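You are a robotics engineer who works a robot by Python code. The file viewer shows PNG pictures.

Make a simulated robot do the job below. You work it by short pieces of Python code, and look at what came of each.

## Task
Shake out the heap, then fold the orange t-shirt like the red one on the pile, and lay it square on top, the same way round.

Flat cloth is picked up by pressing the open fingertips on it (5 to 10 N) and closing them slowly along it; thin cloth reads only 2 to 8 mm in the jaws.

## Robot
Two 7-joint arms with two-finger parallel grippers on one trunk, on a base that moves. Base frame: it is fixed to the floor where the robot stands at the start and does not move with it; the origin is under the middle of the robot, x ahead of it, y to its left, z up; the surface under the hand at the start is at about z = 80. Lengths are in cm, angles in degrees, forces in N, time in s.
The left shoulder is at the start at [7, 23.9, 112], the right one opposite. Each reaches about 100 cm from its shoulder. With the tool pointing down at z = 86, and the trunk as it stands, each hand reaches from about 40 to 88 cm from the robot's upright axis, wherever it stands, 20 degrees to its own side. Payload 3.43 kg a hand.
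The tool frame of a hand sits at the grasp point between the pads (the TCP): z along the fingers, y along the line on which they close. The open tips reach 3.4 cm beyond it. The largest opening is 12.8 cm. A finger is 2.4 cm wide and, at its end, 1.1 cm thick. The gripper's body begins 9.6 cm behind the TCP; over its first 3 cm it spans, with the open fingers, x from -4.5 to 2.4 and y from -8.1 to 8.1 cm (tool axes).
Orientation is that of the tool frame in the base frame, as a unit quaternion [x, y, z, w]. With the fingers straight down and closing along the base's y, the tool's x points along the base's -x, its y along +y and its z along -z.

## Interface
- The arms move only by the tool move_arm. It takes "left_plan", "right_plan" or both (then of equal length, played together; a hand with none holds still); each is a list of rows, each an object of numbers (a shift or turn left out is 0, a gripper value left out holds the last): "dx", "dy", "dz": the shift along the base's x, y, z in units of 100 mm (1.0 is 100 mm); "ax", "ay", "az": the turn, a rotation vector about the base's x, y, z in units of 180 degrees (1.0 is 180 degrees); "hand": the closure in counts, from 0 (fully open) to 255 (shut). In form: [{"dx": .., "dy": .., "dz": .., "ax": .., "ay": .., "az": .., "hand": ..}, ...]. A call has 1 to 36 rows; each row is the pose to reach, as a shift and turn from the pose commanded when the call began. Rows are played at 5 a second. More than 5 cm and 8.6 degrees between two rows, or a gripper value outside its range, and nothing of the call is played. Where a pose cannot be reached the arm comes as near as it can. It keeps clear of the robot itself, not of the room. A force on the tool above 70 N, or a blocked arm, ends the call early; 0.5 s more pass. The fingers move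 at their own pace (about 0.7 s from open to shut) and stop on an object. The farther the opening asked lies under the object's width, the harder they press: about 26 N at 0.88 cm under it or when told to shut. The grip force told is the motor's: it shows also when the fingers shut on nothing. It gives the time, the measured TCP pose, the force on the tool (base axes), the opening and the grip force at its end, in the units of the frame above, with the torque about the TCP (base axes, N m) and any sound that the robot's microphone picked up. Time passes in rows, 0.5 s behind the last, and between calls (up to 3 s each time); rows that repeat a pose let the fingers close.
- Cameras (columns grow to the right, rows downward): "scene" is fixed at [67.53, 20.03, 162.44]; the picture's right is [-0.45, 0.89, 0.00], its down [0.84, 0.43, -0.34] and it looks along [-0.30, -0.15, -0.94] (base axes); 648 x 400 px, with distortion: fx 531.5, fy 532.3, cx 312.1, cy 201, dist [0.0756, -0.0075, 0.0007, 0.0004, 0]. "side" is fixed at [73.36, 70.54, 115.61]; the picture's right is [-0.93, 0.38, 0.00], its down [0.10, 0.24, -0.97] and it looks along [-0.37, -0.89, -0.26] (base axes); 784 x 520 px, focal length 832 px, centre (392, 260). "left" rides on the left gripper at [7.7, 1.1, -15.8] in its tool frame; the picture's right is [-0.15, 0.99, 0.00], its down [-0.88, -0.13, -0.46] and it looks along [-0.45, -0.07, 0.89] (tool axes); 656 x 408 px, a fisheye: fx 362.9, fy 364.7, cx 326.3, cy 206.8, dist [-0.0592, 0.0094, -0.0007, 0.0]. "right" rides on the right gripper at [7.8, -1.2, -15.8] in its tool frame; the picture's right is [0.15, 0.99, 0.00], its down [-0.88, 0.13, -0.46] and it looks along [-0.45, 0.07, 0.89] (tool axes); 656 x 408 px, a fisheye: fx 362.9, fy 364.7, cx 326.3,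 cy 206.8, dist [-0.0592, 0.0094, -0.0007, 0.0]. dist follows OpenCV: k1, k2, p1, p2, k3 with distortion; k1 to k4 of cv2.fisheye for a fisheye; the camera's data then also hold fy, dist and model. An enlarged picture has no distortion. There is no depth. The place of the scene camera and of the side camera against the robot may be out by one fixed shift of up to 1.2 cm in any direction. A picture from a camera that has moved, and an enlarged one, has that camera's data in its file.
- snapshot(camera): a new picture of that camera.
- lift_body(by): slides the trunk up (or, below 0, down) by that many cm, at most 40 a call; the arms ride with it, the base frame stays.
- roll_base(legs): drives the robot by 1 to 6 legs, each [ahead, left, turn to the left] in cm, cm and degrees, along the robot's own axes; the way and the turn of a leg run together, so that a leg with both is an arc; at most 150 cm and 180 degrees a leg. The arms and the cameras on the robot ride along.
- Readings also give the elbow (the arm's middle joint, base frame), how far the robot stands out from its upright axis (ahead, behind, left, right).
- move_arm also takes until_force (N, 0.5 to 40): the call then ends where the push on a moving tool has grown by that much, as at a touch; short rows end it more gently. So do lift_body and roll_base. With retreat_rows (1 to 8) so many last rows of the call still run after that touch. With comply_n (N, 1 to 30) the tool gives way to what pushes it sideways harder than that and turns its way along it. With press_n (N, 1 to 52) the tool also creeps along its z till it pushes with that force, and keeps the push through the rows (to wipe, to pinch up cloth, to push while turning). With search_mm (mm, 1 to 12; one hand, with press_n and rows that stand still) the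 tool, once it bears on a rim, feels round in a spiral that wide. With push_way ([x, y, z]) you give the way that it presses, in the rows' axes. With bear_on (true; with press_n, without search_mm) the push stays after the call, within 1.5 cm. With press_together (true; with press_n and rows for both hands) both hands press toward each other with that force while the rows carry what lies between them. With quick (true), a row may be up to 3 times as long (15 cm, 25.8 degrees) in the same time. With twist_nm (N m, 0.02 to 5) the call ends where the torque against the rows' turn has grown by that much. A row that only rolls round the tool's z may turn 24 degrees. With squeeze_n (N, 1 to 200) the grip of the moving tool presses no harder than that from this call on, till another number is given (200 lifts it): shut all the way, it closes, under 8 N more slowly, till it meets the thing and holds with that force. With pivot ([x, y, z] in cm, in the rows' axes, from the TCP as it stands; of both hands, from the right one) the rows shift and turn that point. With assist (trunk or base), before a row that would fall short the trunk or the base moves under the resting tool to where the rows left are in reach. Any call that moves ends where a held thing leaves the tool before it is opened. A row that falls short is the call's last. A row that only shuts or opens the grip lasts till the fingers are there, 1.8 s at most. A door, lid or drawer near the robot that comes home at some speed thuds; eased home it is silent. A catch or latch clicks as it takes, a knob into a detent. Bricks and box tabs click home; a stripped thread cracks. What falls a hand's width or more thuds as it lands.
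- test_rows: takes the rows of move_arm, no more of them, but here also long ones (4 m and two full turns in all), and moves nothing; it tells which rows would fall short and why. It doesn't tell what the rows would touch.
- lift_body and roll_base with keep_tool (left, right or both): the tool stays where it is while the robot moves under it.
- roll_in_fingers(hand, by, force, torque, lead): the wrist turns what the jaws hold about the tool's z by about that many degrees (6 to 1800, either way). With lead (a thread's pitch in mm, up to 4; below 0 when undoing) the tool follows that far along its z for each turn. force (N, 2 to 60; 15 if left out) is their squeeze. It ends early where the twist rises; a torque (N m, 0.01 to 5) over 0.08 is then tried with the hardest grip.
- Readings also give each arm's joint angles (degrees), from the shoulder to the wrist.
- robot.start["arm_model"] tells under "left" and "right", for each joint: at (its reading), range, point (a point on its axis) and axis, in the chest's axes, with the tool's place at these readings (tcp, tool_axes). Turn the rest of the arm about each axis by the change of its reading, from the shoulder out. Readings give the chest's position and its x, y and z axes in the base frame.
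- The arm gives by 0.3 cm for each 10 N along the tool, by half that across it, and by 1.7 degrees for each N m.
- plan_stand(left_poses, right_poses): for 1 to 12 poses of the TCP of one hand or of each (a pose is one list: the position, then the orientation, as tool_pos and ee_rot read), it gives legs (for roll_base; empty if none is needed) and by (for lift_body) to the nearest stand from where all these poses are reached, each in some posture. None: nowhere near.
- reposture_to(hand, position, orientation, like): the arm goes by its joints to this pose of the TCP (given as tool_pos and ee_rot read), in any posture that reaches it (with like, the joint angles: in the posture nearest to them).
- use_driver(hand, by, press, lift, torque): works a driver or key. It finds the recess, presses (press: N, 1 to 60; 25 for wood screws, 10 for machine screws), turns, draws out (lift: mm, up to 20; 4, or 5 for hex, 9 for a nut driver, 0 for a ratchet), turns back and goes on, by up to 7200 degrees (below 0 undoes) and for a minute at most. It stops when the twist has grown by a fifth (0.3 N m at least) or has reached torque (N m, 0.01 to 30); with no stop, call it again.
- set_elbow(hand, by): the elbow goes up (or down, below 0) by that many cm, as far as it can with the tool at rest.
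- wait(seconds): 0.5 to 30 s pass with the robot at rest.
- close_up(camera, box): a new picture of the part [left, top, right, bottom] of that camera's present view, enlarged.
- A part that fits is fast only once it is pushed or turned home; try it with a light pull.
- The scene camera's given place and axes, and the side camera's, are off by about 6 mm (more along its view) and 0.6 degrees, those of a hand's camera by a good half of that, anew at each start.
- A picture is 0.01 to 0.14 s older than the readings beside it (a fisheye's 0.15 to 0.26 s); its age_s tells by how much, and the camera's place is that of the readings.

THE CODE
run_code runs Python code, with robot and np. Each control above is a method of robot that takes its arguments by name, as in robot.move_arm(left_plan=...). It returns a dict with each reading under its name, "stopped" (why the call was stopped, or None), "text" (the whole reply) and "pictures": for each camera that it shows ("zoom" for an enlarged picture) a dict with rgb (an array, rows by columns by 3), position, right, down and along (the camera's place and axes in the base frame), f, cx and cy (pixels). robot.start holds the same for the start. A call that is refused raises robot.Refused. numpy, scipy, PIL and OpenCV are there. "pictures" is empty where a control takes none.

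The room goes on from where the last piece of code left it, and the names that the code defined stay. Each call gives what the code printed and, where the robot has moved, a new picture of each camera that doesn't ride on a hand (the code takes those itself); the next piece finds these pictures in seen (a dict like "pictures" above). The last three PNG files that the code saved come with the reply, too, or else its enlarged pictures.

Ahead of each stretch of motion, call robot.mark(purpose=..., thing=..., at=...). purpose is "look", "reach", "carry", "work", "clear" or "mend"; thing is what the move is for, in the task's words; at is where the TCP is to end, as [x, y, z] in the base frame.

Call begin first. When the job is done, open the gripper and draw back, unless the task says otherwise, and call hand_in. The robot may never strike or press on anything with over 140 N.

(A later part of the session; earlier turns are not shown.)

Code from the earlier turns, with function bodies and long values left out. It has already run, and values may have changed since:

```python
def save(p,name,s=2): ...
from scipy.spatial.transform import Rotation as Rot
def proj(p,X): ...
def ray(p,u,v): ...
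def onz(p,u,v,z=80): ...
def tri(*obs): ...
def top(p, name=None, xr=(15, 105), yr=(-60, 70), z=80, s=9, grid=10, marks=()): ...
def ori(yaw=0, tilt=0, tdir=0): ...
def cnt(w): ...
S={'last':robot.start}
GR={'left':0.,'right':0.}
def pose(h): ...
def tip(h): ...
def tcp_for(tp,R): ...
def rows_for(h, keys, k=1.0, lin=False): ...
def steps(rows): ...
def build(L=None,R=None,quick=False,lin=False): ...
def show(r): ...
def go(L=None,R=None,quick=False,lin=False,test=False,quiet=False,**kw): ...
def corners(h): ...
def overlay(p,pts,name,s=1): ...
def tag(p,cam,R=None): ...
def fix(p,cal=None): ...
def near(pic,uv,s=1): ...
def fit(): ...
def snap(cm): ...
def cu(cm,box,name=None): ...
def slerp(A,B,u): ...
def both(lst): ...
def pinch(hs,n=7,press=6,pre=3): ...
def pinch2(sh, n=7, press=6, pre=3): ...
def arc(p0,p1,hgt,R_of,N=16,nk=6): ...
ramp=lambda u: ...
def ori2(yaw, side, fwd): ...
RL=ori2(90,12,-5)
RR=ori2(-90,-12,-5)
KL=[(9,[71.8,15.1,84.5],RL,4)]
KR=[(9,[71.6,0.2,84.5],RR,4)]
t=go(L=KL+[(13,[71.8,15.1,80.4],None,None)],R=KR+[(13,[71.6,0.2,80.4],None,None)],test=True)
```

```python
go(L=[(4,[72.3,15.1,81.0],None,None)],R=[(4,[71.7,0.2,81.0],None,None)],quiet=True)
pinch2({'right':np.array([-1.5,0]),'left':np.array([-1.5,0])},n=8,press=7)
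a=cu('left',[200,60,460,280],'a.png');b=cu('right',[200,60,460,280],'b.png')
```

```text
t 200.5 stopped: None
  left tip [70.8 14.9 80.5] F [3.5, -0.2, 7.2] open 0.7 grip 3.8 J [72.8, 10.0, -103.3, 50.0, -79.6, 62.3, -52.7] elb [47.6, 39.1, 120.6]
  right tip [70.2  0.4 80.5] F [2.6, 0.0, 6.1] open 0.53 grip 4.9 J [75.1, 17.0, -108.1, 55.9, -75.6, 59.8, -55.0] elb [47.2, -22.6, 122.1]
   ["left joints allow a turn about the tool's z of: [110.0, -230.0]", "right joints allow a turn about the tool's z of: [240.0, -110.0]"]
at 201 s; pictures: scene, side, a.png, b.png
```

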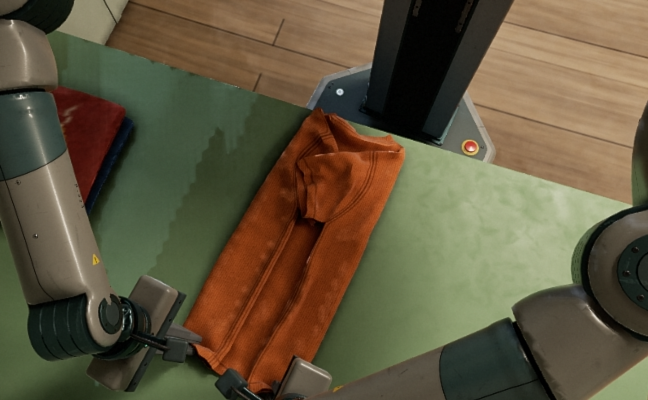

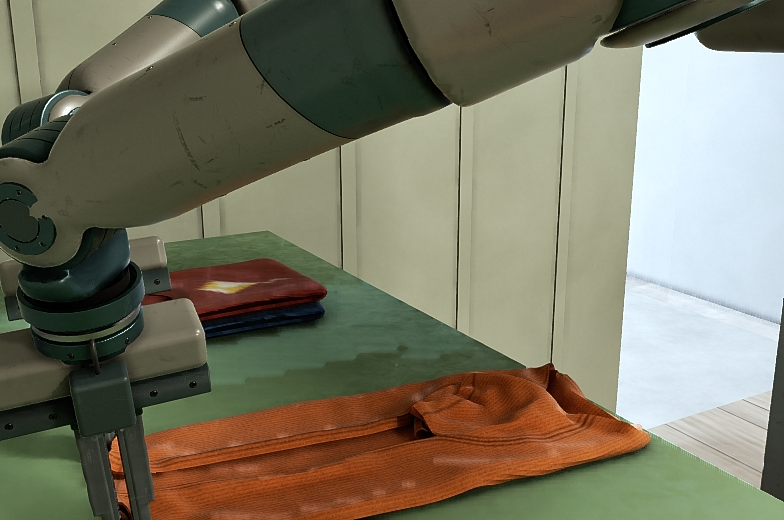

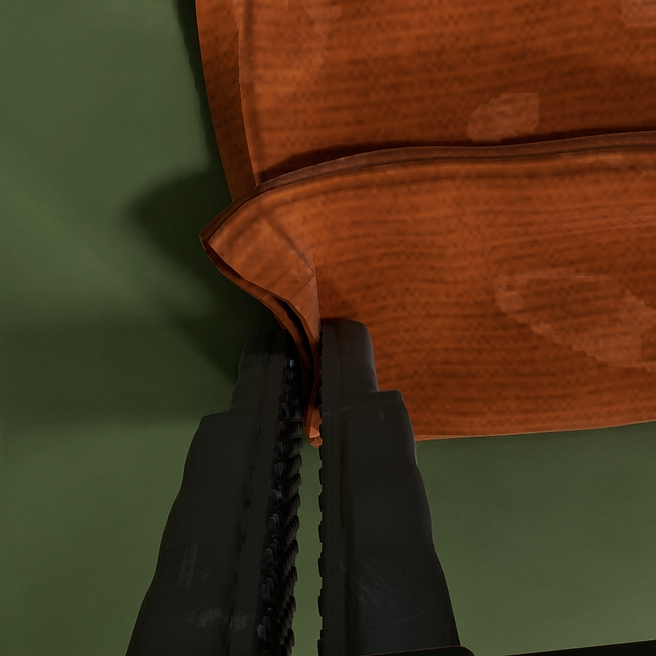

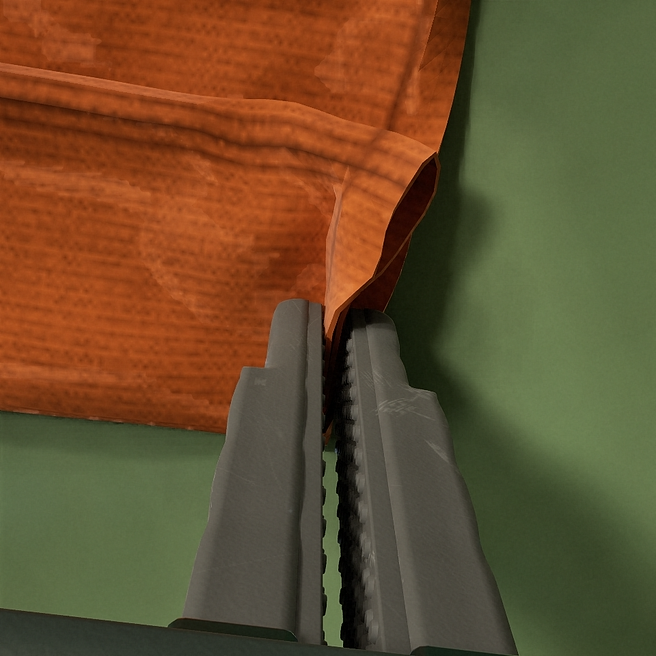

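```python
KL=[(3,[72,14.95,82.3],ori2(90,12,0),None),(9,[76.8,14.95,83.5],ori2(90,12,12),None)]
KR=[(3,[71.4,0.35,82.3],ori2(-90,-12,0),None),(9,[76.4,0.35,83.5],ori2(-90,-12,12),None)]
t=go(L=KL,R=KR,test=True)
if 'every row' in t['text']:
    robot.mark(purpose='work',thing='orange t-shirt (draw it smooth, then fold the hem over)',at=[76.1,15.6,86.8])
    go(L=KL,R=KR)
    top(snap('scene'),'a.png',xr=(22,78),yr=(-14,32),s=17,z=81.2,grid=2);b=cu('side',[340,310,630,500],'b.png');c=cu('left',[150,0,560,280],'c.png')
```

```text
9 rows: every row is in reach
t 202.8 stopped: None
  left tip [76.7 15.  83.2] F [-0.1, 0.1, -1.1] open 0.38 grip 26.1 J [76.6, 13.3, -107.1, 60.0, -93.2, 49.1, -41.3] elb [48.0, 41.7, 123.2]
  right tip [76.3  0.2 83.1] F [-0.3, 0.5, -0.4] open 0.45 grip 3.1 J [78.9, 19.7, -111.4, 64.4, -89.6, 46.2, -44.4] elb [47.3, -24.7, 124.8]
   ["left joints allow a turn about the tool's z of: [120.0, -210.0]", "right joints allow a turn about the tool's z of: [220.0, -120.0]"]
at 203 s; pictures: scene, side, a.png, b.png, c.png
```

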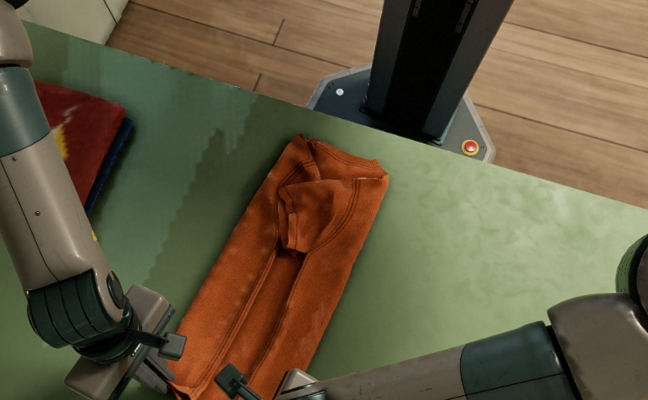

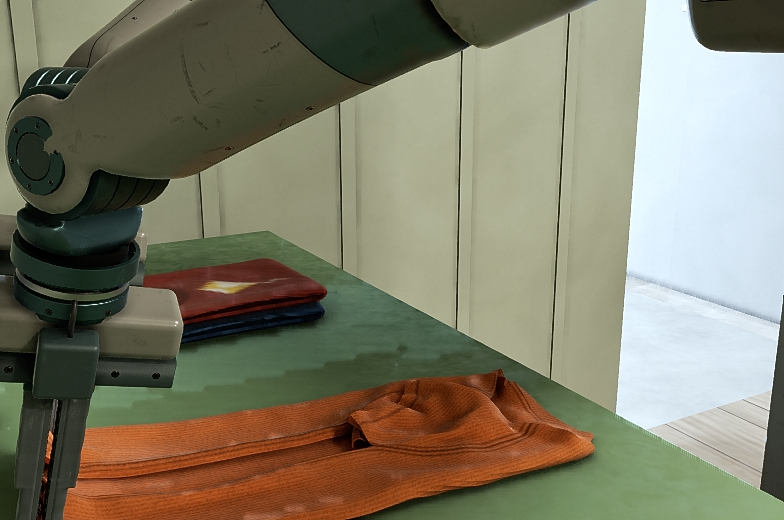

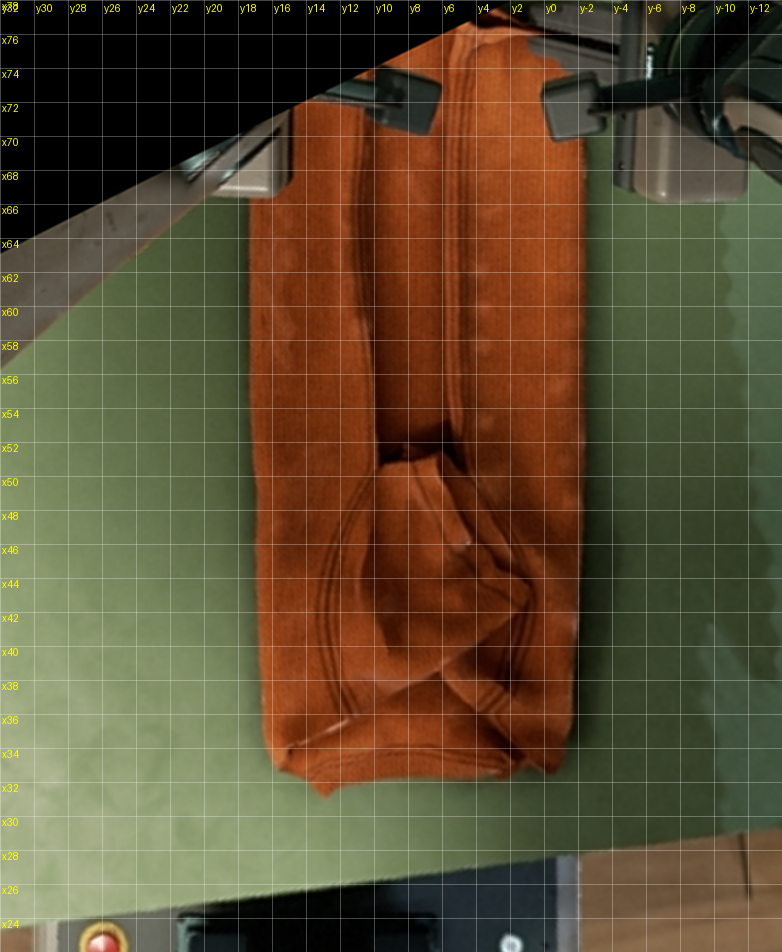

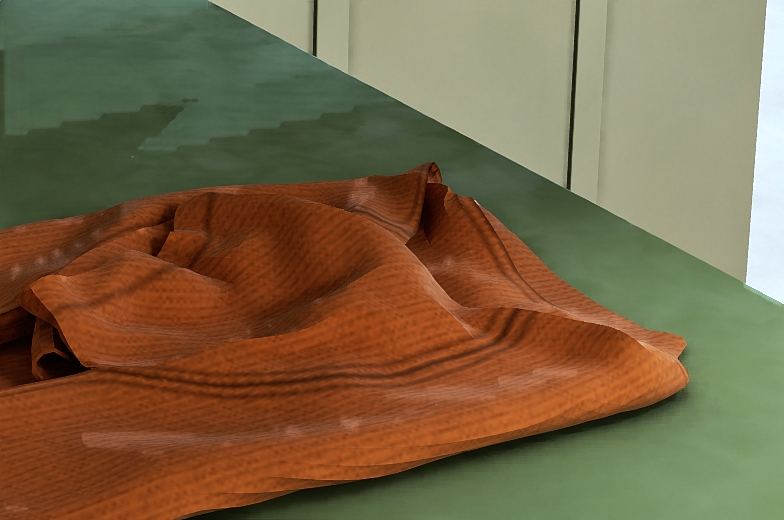

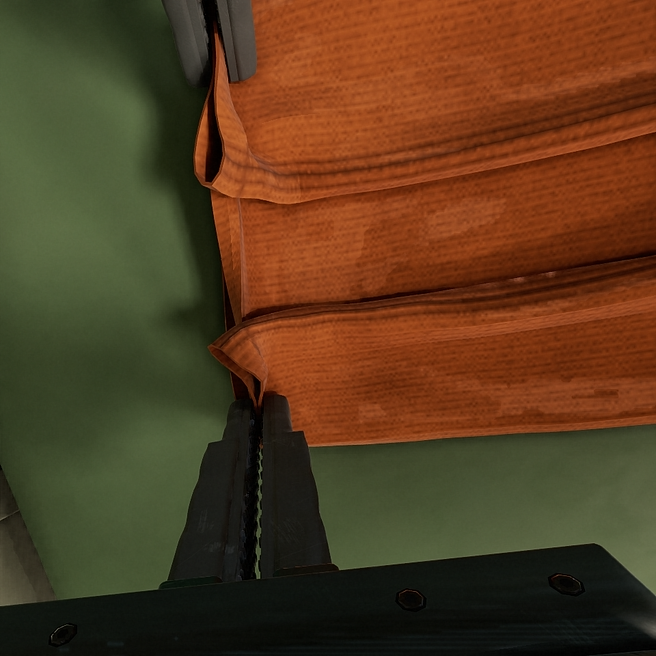

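```python
path=[(4,73.5,88.5,10),(8,65.5,96,6),(12,56.3,98.6,3),(16,47.5,96,0),(20,40.3,89.5,0),(24,37,85.3,0)]
KL=[(n,[x,14.95+0.2*n/24,z],ori2(90,12,f),None) for n,x,z,f in path];KR=[(n,[x-0.3,0.3+0.2*n/24,z],ori2(-90,-12,f),None) for n,x,z,f in path]
t=go(L=KL,R=KR,test=True)
if 'every row' in t['text']:
    robot.mark(purpose='work',thing='orange t-shirt (fold the hem over the sleeves)',at=[35.6,15.8,86.2])
    go(L=KL,R=KR)
    top(snap('scene'),'a.png',xr=(24,62),yr=(-10,28),s=22,z=82,grid=2);b=cu('side',[280,310,630,520],'b.png');c=cu('left',[130,0,500,280],'c.png')
```

```text
24 rows: every row is in reach
t 208.8 stopped: None
  left tip [37.  15.2 85.3] F [1.6, -0.2, 0.3] open 0.38 grip 26.0 J [75.8, 27.3, -116.7, 129.5, -126.6, 62.7, 21.8] elb [44.8, 51.9, 122.8]
  right tip [36.6  0.6 85.3] F [1.1, 0.0, -0.1] open 0.45 grip 3.3 J [78.3, 35.5, -121.2, 133.0, -128.7, 59.1, 17.7] elb [42.4, -35.7, 124.9]
   ["left joints allow a turn about the tool's z of: [220.0, -200.0]", "right joints allow a turn about the tool's z of: [200.0, -210.0]"]
at 209 s; pictures: scene, side, a.png, b.png, c.png
```

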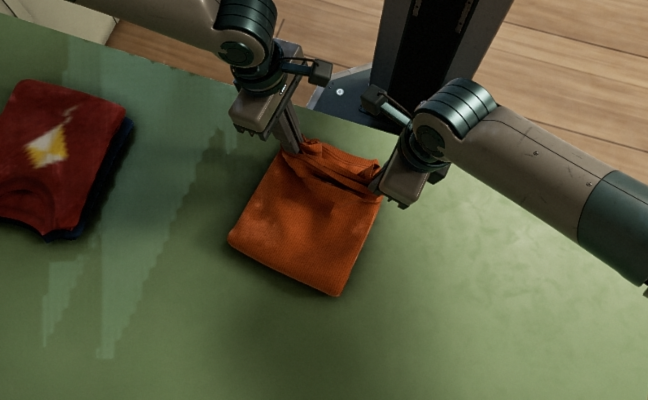

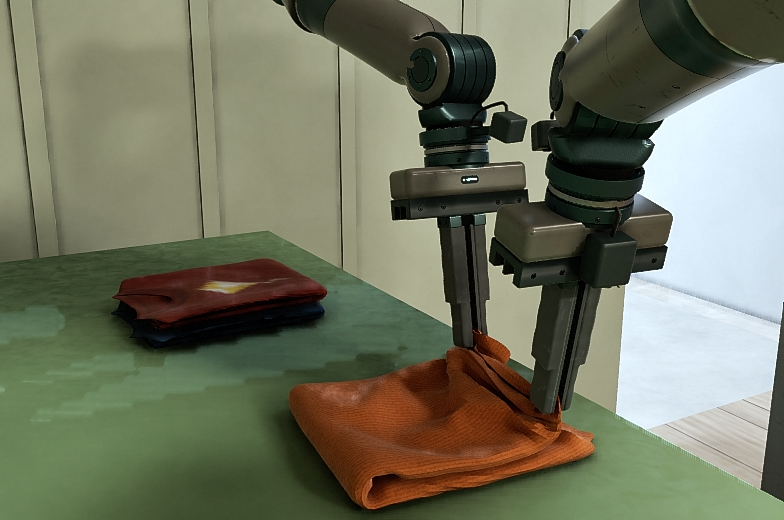

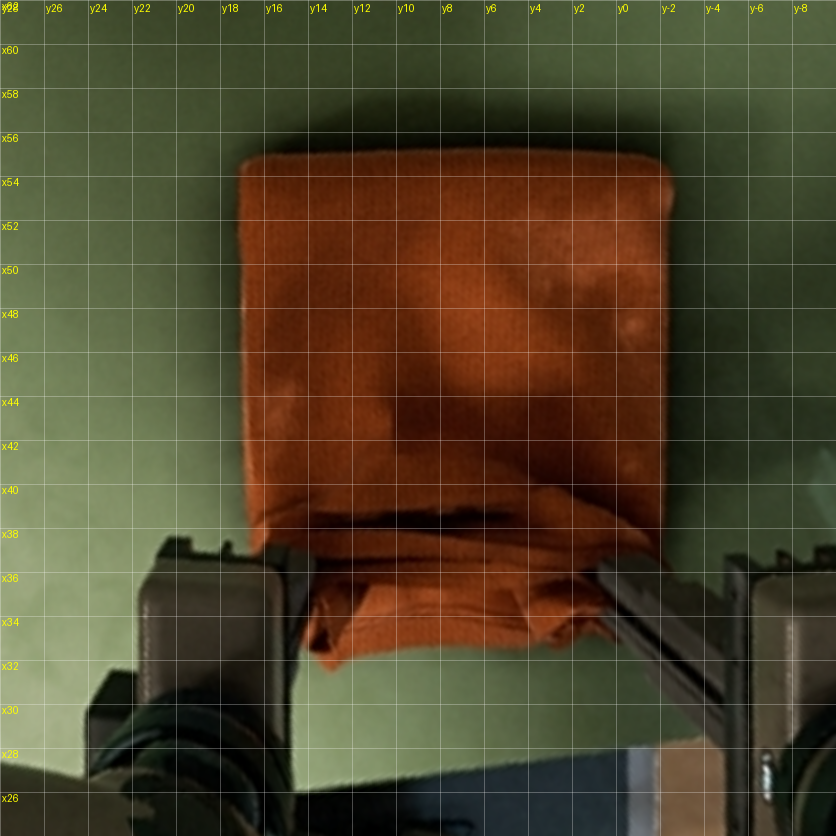

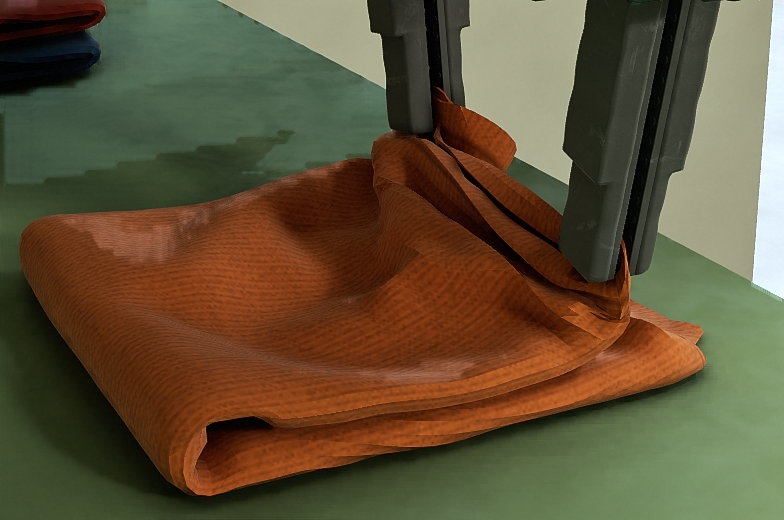

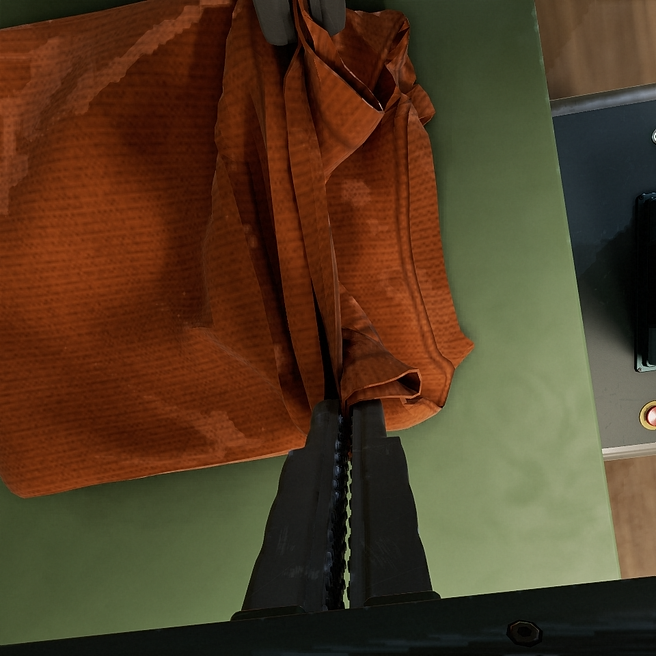

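```python
RL=ori2(90,12,4);RR=ori2(-90,-12,4)
path=[(4,35.9,82.8,None),(7,34.5,82.4,3),(13,30.3,82.2,3.2),(18,30.8,86.5,4.6)]
KL=[(n,[x,15.1,z],RL if n<18 else ori2(90,12,0),w) for n,x,z,w in path];KR=[(n,[x,0.5,z+0.2],RR if n<18 else ori2(-90,-12,0),w) for n,x,z,w in path]
t=go(L=KL,R=KR,test=True)
if 'every row' in t['text']:
    go(L=KL,R=KR)
    top(snap('scene'),'a.png',xr=(24,62),yr=(-10,28),s=22,z=82,grid=2);b=cu('side',[280,310,630,520],'b.png');c=cu('left',[100,0,480,280],'c.png')
```

```text
18 rows: every row is in reach
t 213.1 stopped: None
  left tip [30.8 15.1 86.6] F [0.9, 0.1, -0.3] open 4.72 grip 0.1 J [72.2, 25.1, -117.0, 138.6, -133.6, 71.3, 31.7] elb [44.7, 50.3, 120.3]
  right tip [30.8  0.5 86.7] F [0.5, 0.1, -0.5] open 4.58 grip 0.2 J [74.7, 35.1, -121.4, 142.2, -136.2, 67.0, 27.4] elb [41.9, -35.4, 122.6]
   ["left joints allow a turn about the tool's z of: [240.0, -180.0]", "right joints allow a turn about the tool's z of: [190.0, -220.0]"]
at 213 s; pictures: scene, side, a.png, b.png, c.png
```

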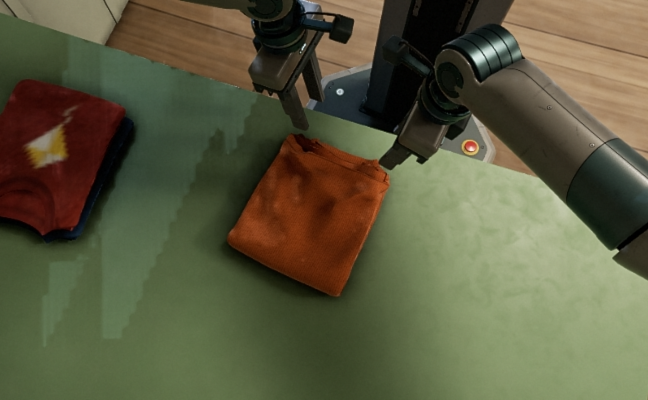

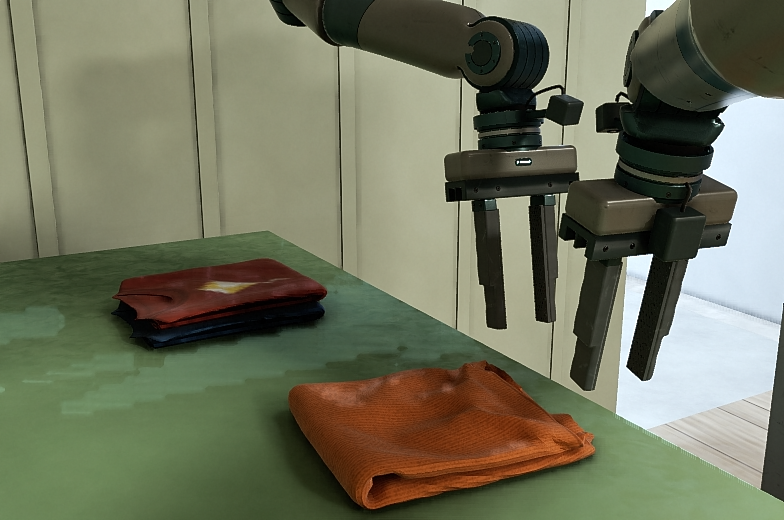

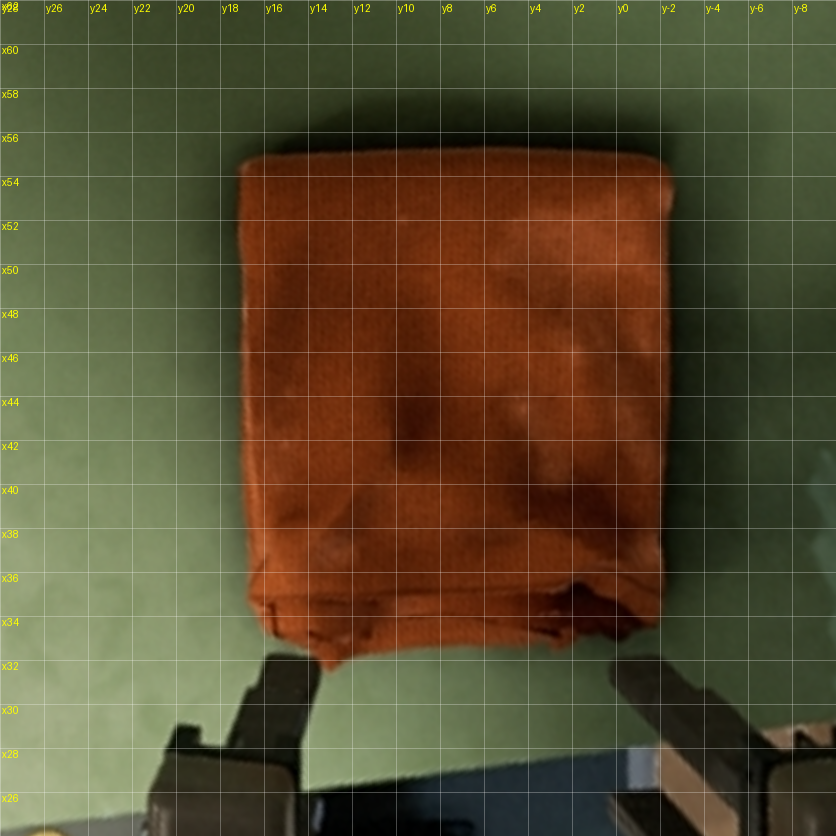

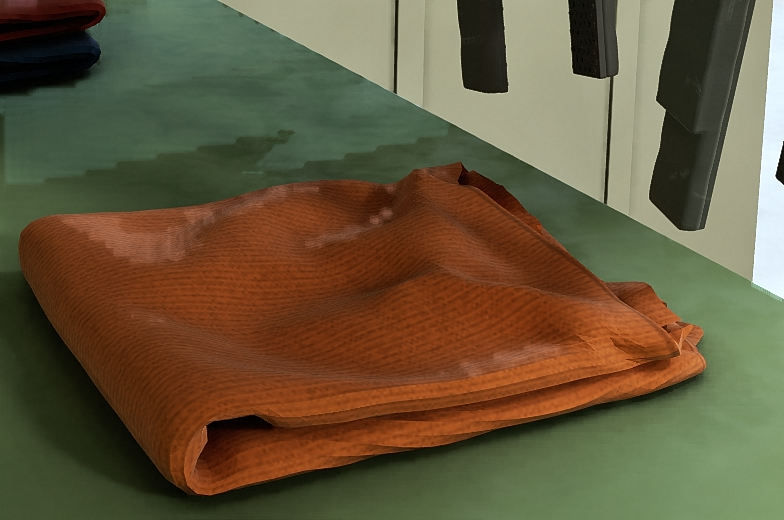

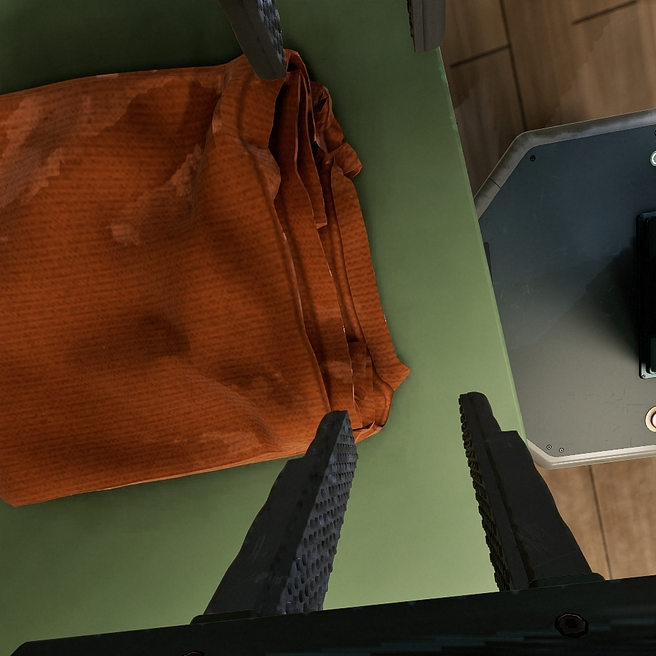

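```python
a=cu('left',[180,0,480,280]);b=cu('right',[180,0,480,280])
top(a,'a.png',xr=(26,44),yr=(5,23),s=36,z=81.5,grid=2);top(b,'b.png',xr=(26,44),yr=(-8,10),s=36,z=82,grid=2)
ps=snap('scene');pd=snap('side')
print('table far right corner',onz(pd,268,232,80))
print('wall foot',onz(ps,128,2,0),onz(ps,108,38,0))
u_=np.array([np.cos(np.radians(10.5)),np.sin(np.radians(10.5)),0]);v_=np.array([-u_[1],u_[0],0]);O=np.array([43.5,-37.3,0])
def pk(s,l,z): return O+u_*s+v_*l+[0,0,z]
RZ=Rot.from_euler('z',10.5,degrees=True)
for by in(-10,-16,-22):
    off=np.array([0,10.6-by,0])
    ps_=[(8,0.5,108,5),(12,0.5,102,5),(16,10,96,3),(20,18.7,86,0),(24,24,86,0)]
    print(by,end=' ');go(L=[(n,pk(s,7.4,z)+off,RZ*ori2(90,10,f),None) for n,s,z,f in ps_],R=[(n,pk(s,-7.4,z)+off,RZ*ori2(-90,-10,f),None) for n,s,z,f in ps_],test=True)
for sd,f in[(8,12),(10,12),(9,8)]:
    print(sd,f,end=' ');go(L=[(4,[34.2,15.1,84.5],ori2(90,sd,f),5.2),(8,[34.2,15.1,80.6],None,None)],R=[(4,[34.2,0.3,84.5],ori2(-90,-sd,f),5.2),(8,[34.2,0.3,80.6],None,None)],test=True)
```

```text
table far right corner [ 37.67111084 -78.23402745  80.        ]
wall foot [ -22.08627136 -100.95809196    0.        ] [ -5.76864581 -98.94712774   0.        ]
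-10 31 rows: every row is in reach
-16 27 rows: every row is in reach
-22 25 rows: every row is in reach
8 12 8 rows: every row is in reach
10 12 8 rows: every row is in reach
9 8 8 rows: every row is in reach
at 213 s; pictures: scene, side, a.png, b.png
```

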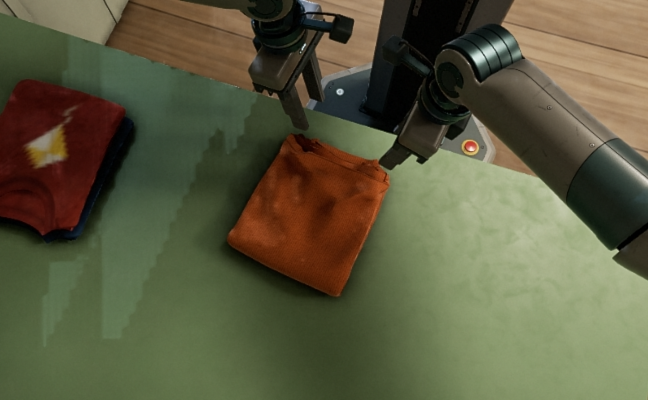

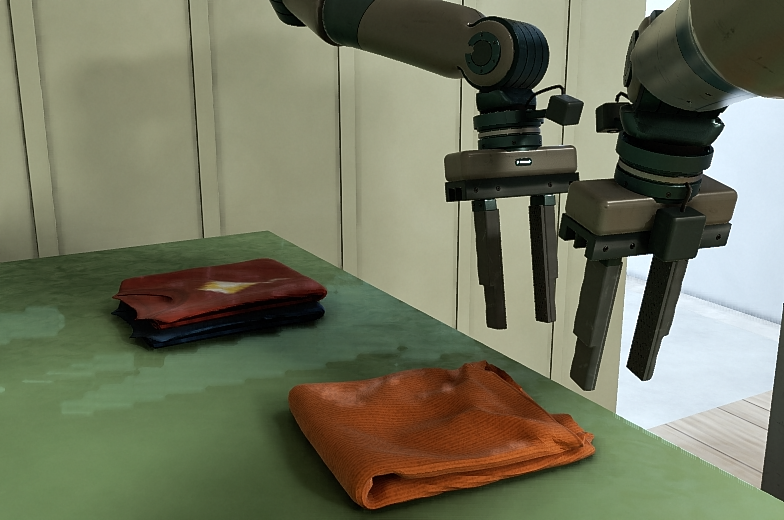

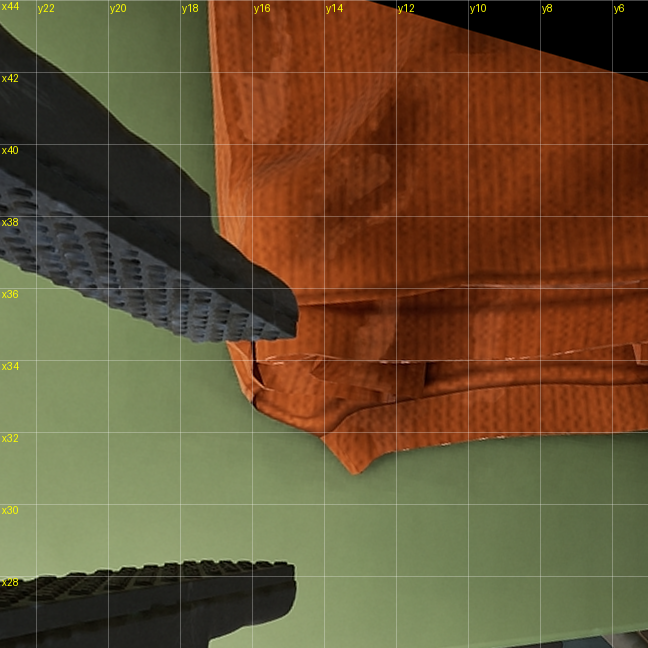

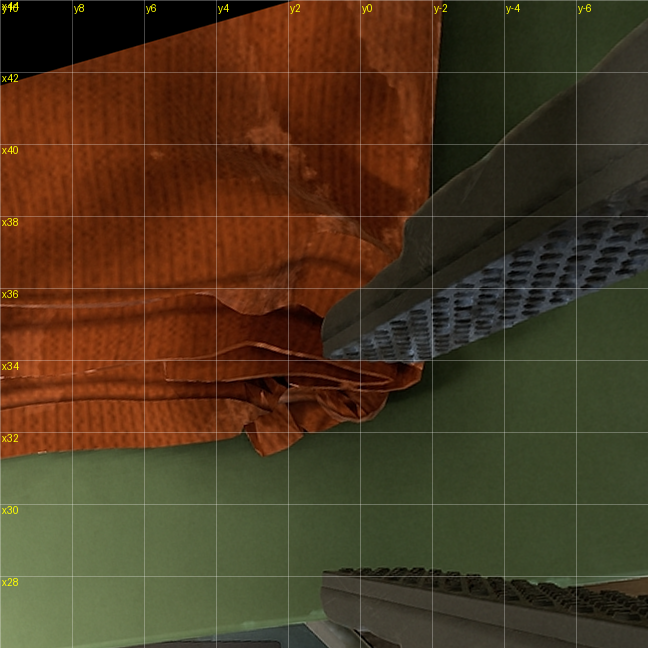

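```python
robot.mark(purpose='reach',thing='orange t-shirt (folded, open end)',at=[33.8,15.6,84.2])
go(L=[(4,[34.1,15.2,84.6],ori2(90,9,8),5.4),(9,[34.1,15.2,81.2],None,None)],R=[(4,[34.2,0.1,84.8],ori2(-90,-9,8),5.4),(9,[34.2,0.1,81.2],None,None)])
def pinch3(sh,n=10,press=7,pre=3):
    kw={}
    for h,s in sh.items():
        us=[0]*pre+list(np.linspace(0,1,n+1)[1:])+[1,1,1]
        kw[h+'_plan']=[dict(dx=float(s[0]*u/10),dy=float(s[1]*u/10),dz=float(s[2]*u/10),hand=int(round(GR[h]+(255-GR[h])*u))) for u in us]; GR[h]=255
    r=robot.move_arm(press_n=press,**kw); S['last']=r; show(r); return r
pinch3({'left':[2.2,0,-0.2],'right':[2.2,0,-0.2]})
a=cu('left',[170,20,470,280],'a.png');b=cu('right',[170,20,470,280],'b.png');c=cu('side',[400,320,630,480],'c.png')
```

```text
t 215.5 stopped: None
  left tip [34.1 15.2 81.2] F [0.1, -0.1, 0.3] open 5.42 grip 0.0 J [68.1, 23.0, -120.7, 131.7, -144.0, 73.5, 31.8] elb [44.0, 49.0, 117.2]
  right tip [34.2  0.1 81.1] F [0.4, -0.6, 0.9] open 5.46 grip 0.1 J [69.1, 32.8, -123.9, 135.4, -148.1, 70.2, 27.7] elb [41.4, -34.0, 118.9]
   ["left joints allow a turn about the tool's z of: [230.0, -200.0]", "right joints allow a turn about the tool's z of: [220.0, -220.0]"]
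t 218.8 stopped: None
  left tip [36.3 15.2 80.8] F [-1.6, -0.2, 6.0] open 0.66 grip 21.1 J [68.9, 23.7, -119.9, 128.7, -142.2, 70.7, 29.0] elb [44.1, 49.4, 117.9]
  right tip [36.3  0.3 80.9] F [-2.5, -0.2, 7.5] open 0.8 grip 22.4 J [70.3, 33.2, -122.9, 132.4, -145.5, 67.0, 24.9] elb [41.6, -34.2, 119.7]
   ["left joints allow a turn about the tool's z of: [230.0, -210.0]", "right joints allow a turn about the tool's z of: [220.0, -220.0]"]
at 219 s; pictures: scene, side, a.png, b.png, c.png
```

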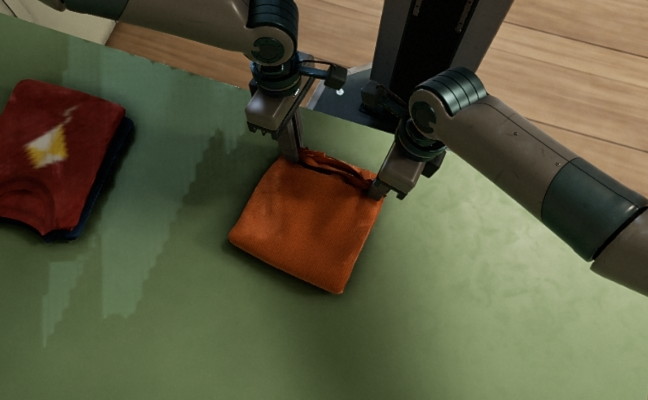

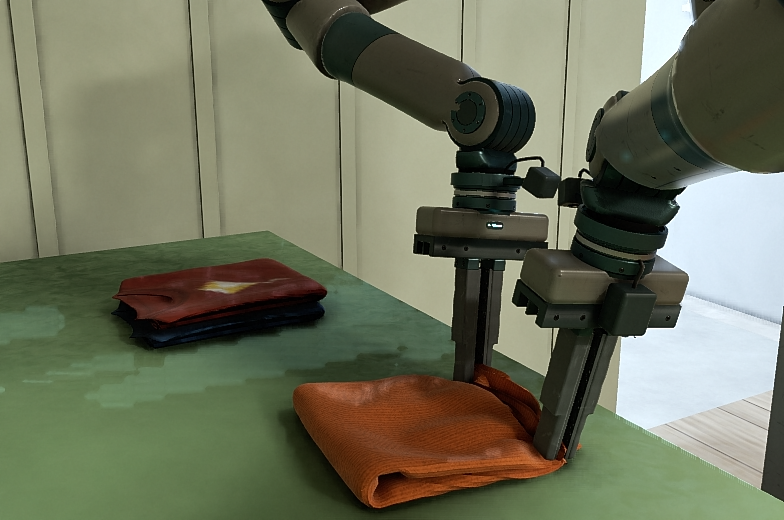

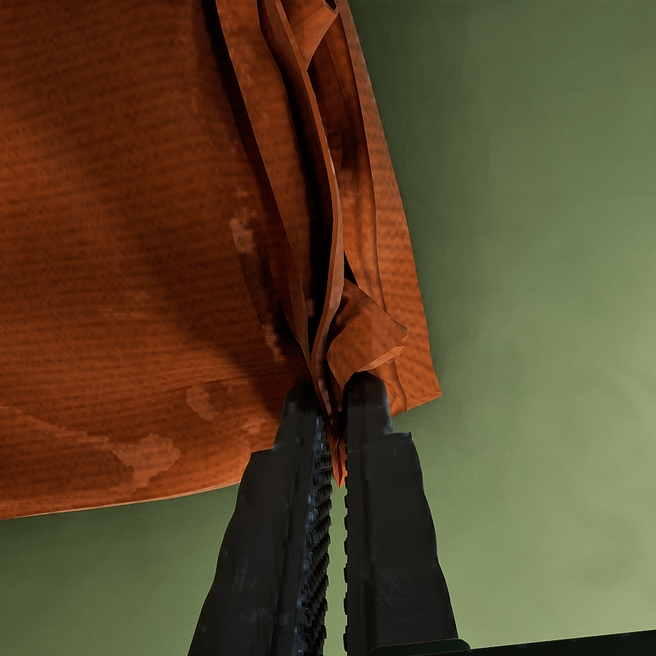

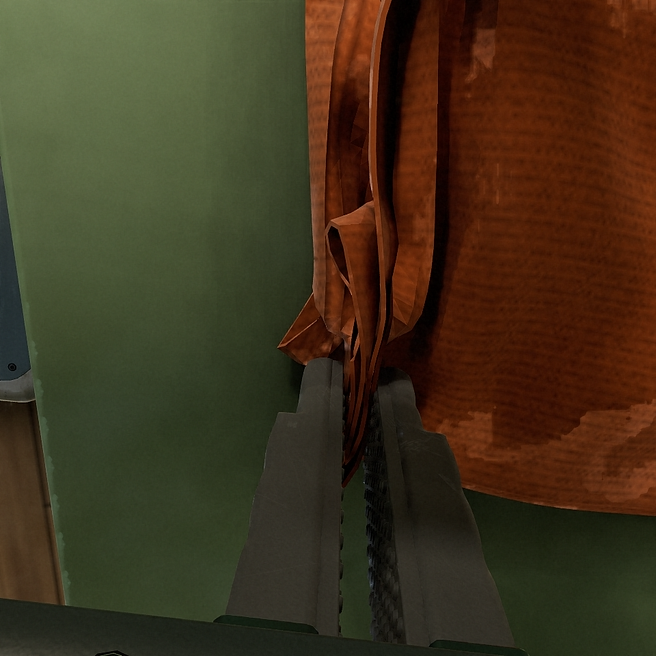

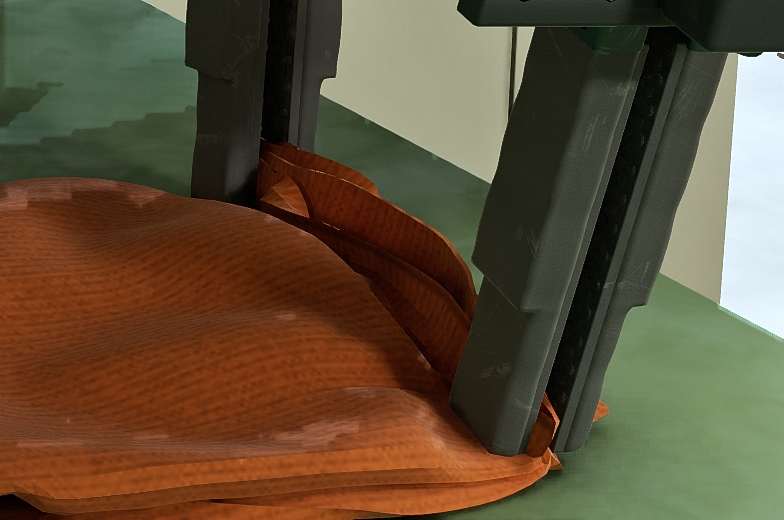

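```python
robot.mark(purpose='carry',thing='orange t-shirt (folded) to the pile',at=[60.4,-26.1,89.5])
go(L=[(6,[38,15.2,86.5],ori2(90,10,10),None)],R=[(6,[38,0.3,86.5],ori2(-90,-10,10),None)])
a=cu('left',[170,20,470,280],'a.png');b=cu('right',[170,20,470,280],'b.png');c=cu('side',[380,290,640,490],'c.png')
```

```text
t 220.5 stopped: None
  left tip [38.1 15.2 86.2] F [0.2, -0.2, -1.5] open 0.63 grip 20.2 J [74.1, 24.7, -116.7, 133.9, -137.9, 73.8, 28.9] elb [45.2, 50.0, 121.5]
  right tip [38.1  0.2 86.2] F [0.1, 0.2, -0.9] open 0.73 grip 20.8 J [76.4, 34.3, -120.7, 137.4, -140.6, 69.4, 24.5] elb [42.5, -34.9, 123.6]
   ["left joints allow a turn about the tool's z of: [230.0, -200.0]", "right joints allow a turn about the tool's z of: [210.0, -220.0]"]
at 221 s; pictures: scene, side, a.png, b.png, c.png
```

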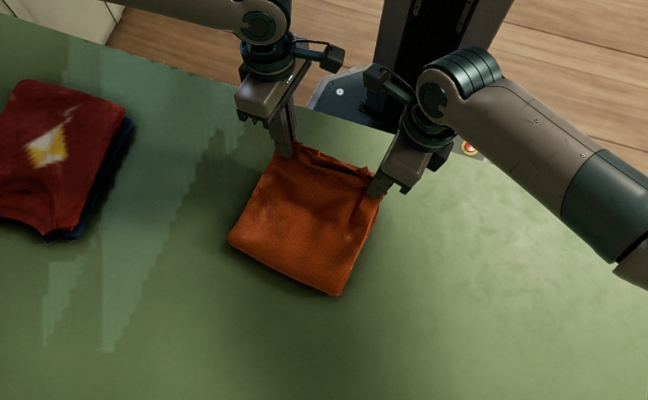

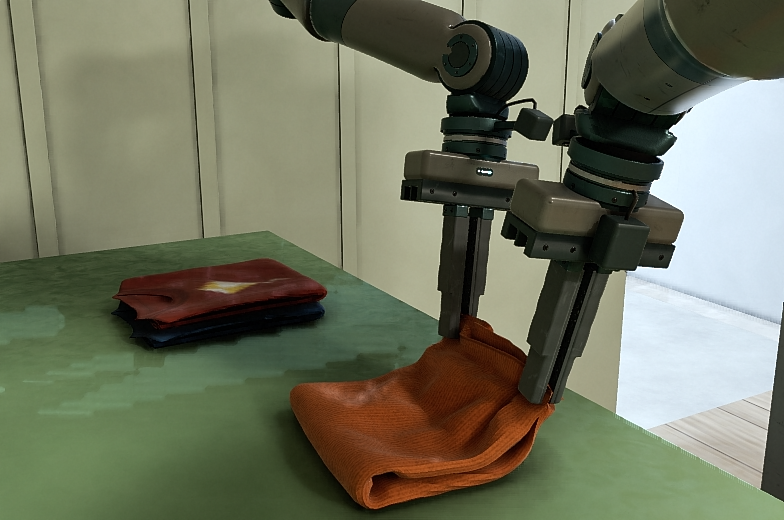

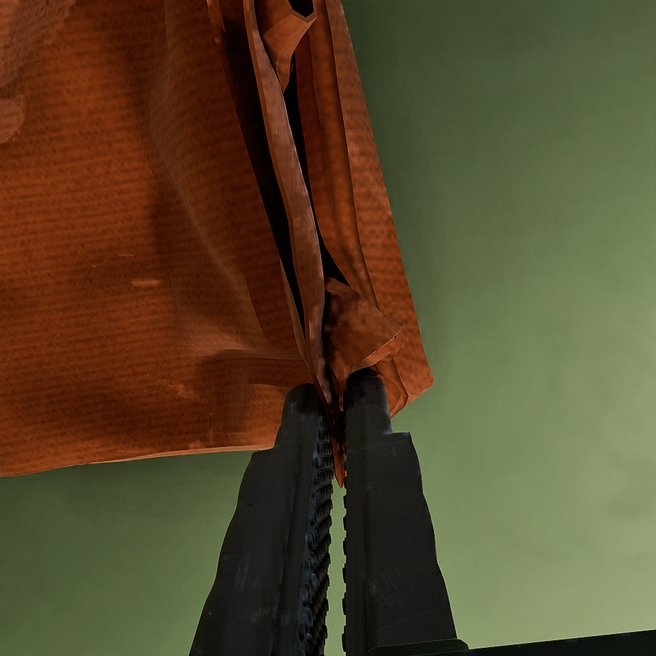

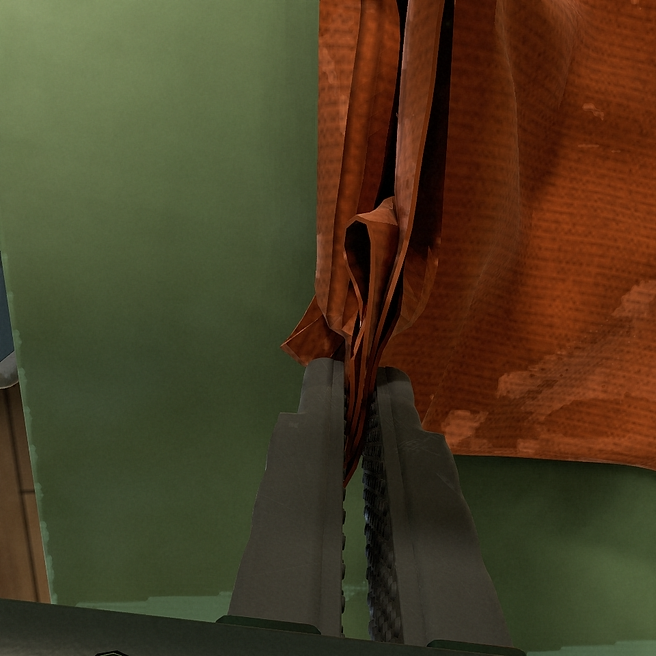

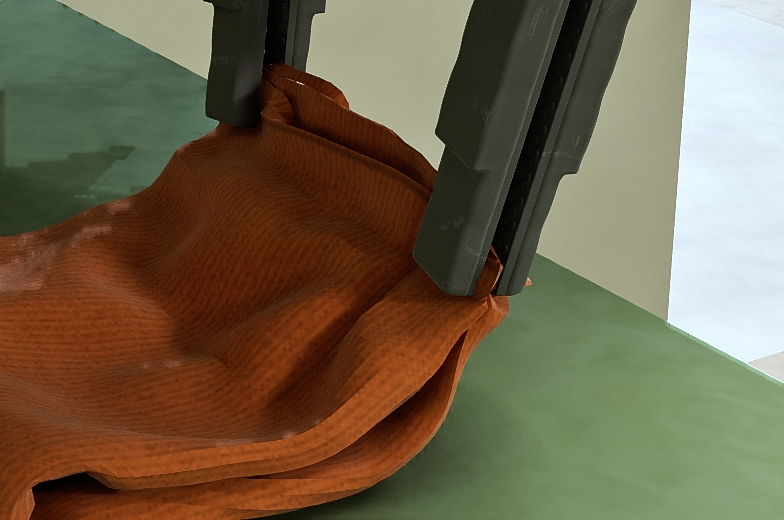

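```python
path=[(5,44.5,95,8),(9,47.5,103,4),(13,46,109,0)]
KL=[(n,[x,15.25,z],ori2(90,10,f),None) for n,x,z,f in path];KR=[(n,[x,0.25,z],ori2(-90,-10,f),None) for n,x,z,f in path]
t=go(L=KL,R=KR,test=True)
if 'every row' in t['text']:
    go(L=KL,R=KR)
    c=cu('side',[280,60,620,420],'c.png')
    r=robot.roll_base(legs=[[0,-28,0]]);S['last']=r;show(r);print(r['robot x, y, heading'])
    a=cu('side',[230,60,520,380],'a.png');b=cu('scene',[0,0,260,260],'b.png')
```

```text
13 rows: every row is in reach
t 225.5 stopped: None
  left tip [ 46.   15.2 109. ] F [1.3, -0.8, -0.8] open 0.63 grip 20.2 J [101.8, 29.9, -100.7, 126.3, -85.8, 70.0, 5.3] elb [45.0, 53.4, 141.2]
  right tip [ 46.1   0.2 109. ] F [0.6, 0.1, -1.1] open 0.73 grip 20.6 J [106.9, 38.2, -107.4, 129.6, -84.3, 66.5, -0.9] elb [41.3, -37.1, 143.3]
   ["left joints allow a turn about the tool's z of: [170.0, -170.0]", "right joints allow a turn about the tool's z of: [190.0, -170.0]"]
t 228.4 stopped: None
  left tip [ 46.  -12.7 109. ] F [0.8, -0.5, -0.4] open 0.63 grip 20.2 J [101.8, 29.9, -100.8, 126.3, -85.8, 70.0, 5.3] elb [45.1, 25.6, 141.3]
  right tip [ 46.1 -27.7 109. ] F [0.6, 0.3, -0.6] open 0.73 grip 20.3 J [106.9, 38.2, -107.4, 129.6, -84.3, 66.5, -0.9] elb [41.3, -65.0, 143.3]
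[0.02, -17.18, 0.1]
at 228 s; pictures: scene, side, c.png, a.png, b.png
```

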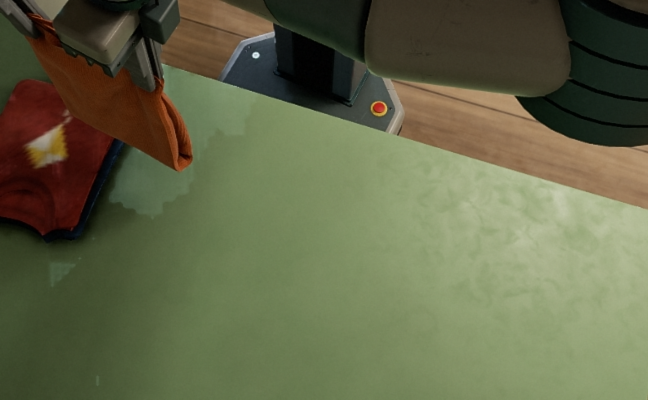

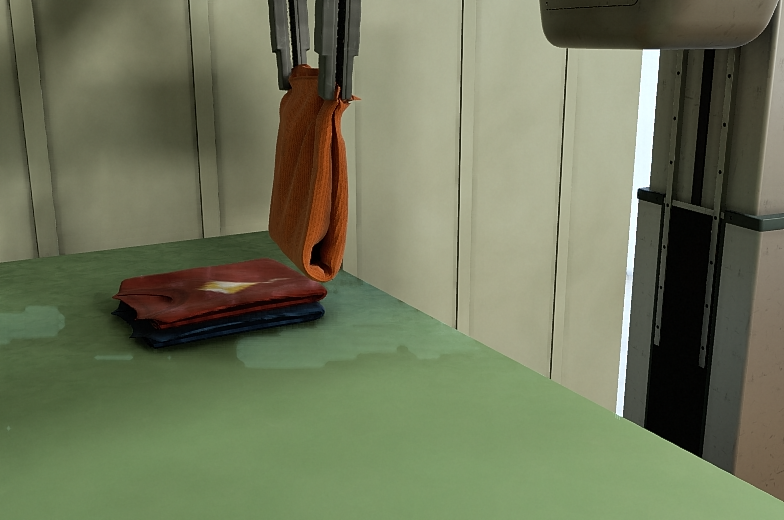

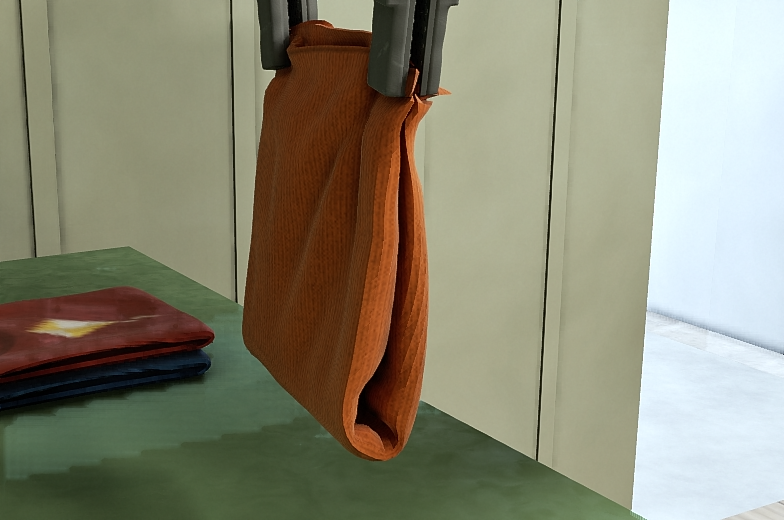

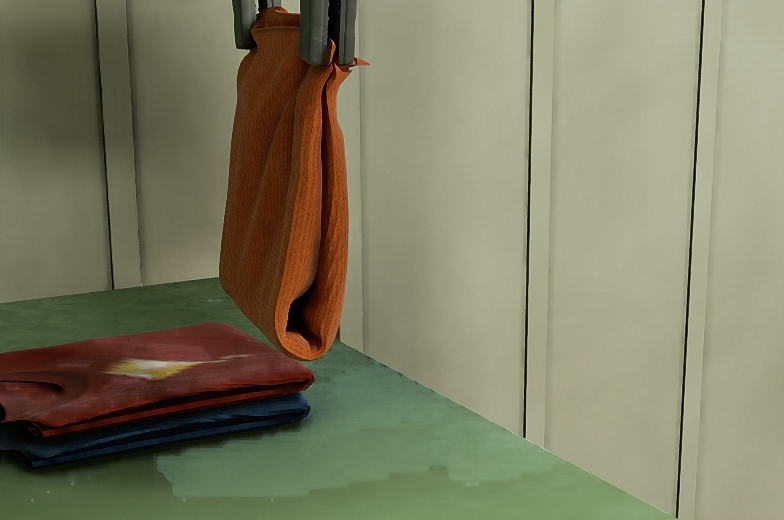

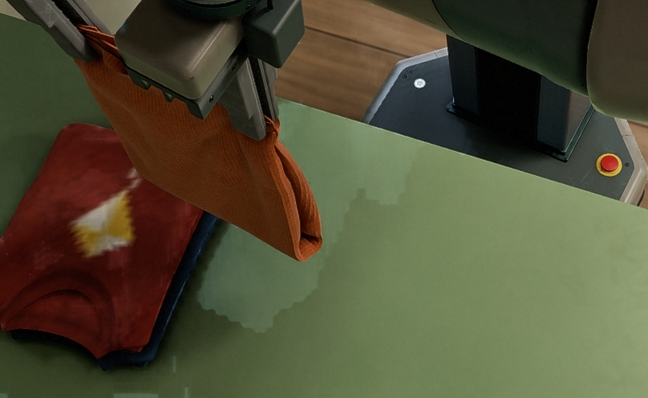

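```python
a=cu('side',[230,60,520,380]);b=cu('scene',[0,0,260,260]);overlay(a,[[46,-10.5,90],[46,-10.5,88],[46,-30,90]],'a.png')
print(tri((a,305,358),(b,308,255)))
for u,v in[(305,361),(272,325),(337,325)]:
    o,dd=ray(a,u,v);print((o+dd*(-10.6-o[1])/dd[1]).round(1))
pr=snap('right');top(pr,'b.png',xr=(38,72),yr=(-52,-18),s=24,z=83.2,grid=2,marks=[pk(0,9.6,0),pk(0,-9.6,0),pk(21.3,9.6,0),pk(21.3,-9.6,0),pk(24,5.3,0),pk(24,-5.3,0)])
top(b,'c.png',xr=(38,72),yr=(-52,-18),s=24,z=83.2,grid=2,marks=[pk(0,9.6,0),pk(0,-9.6,0),pk(21.3,9.6,0),pk(21.3,-9.6,0),pk(24,5.3,0),pk(24,-5.3,0)])
```

```text
(array([ 48.71, -11.1 ,  90.16]), [0.34, 0.34])
[ 48.5 -10.6  90.1]
[ 50.6 -10.6  92.8]
[ 46.3 -10.6  92.3]
at 228 s; pictures: a.png, b.png, c.png
```

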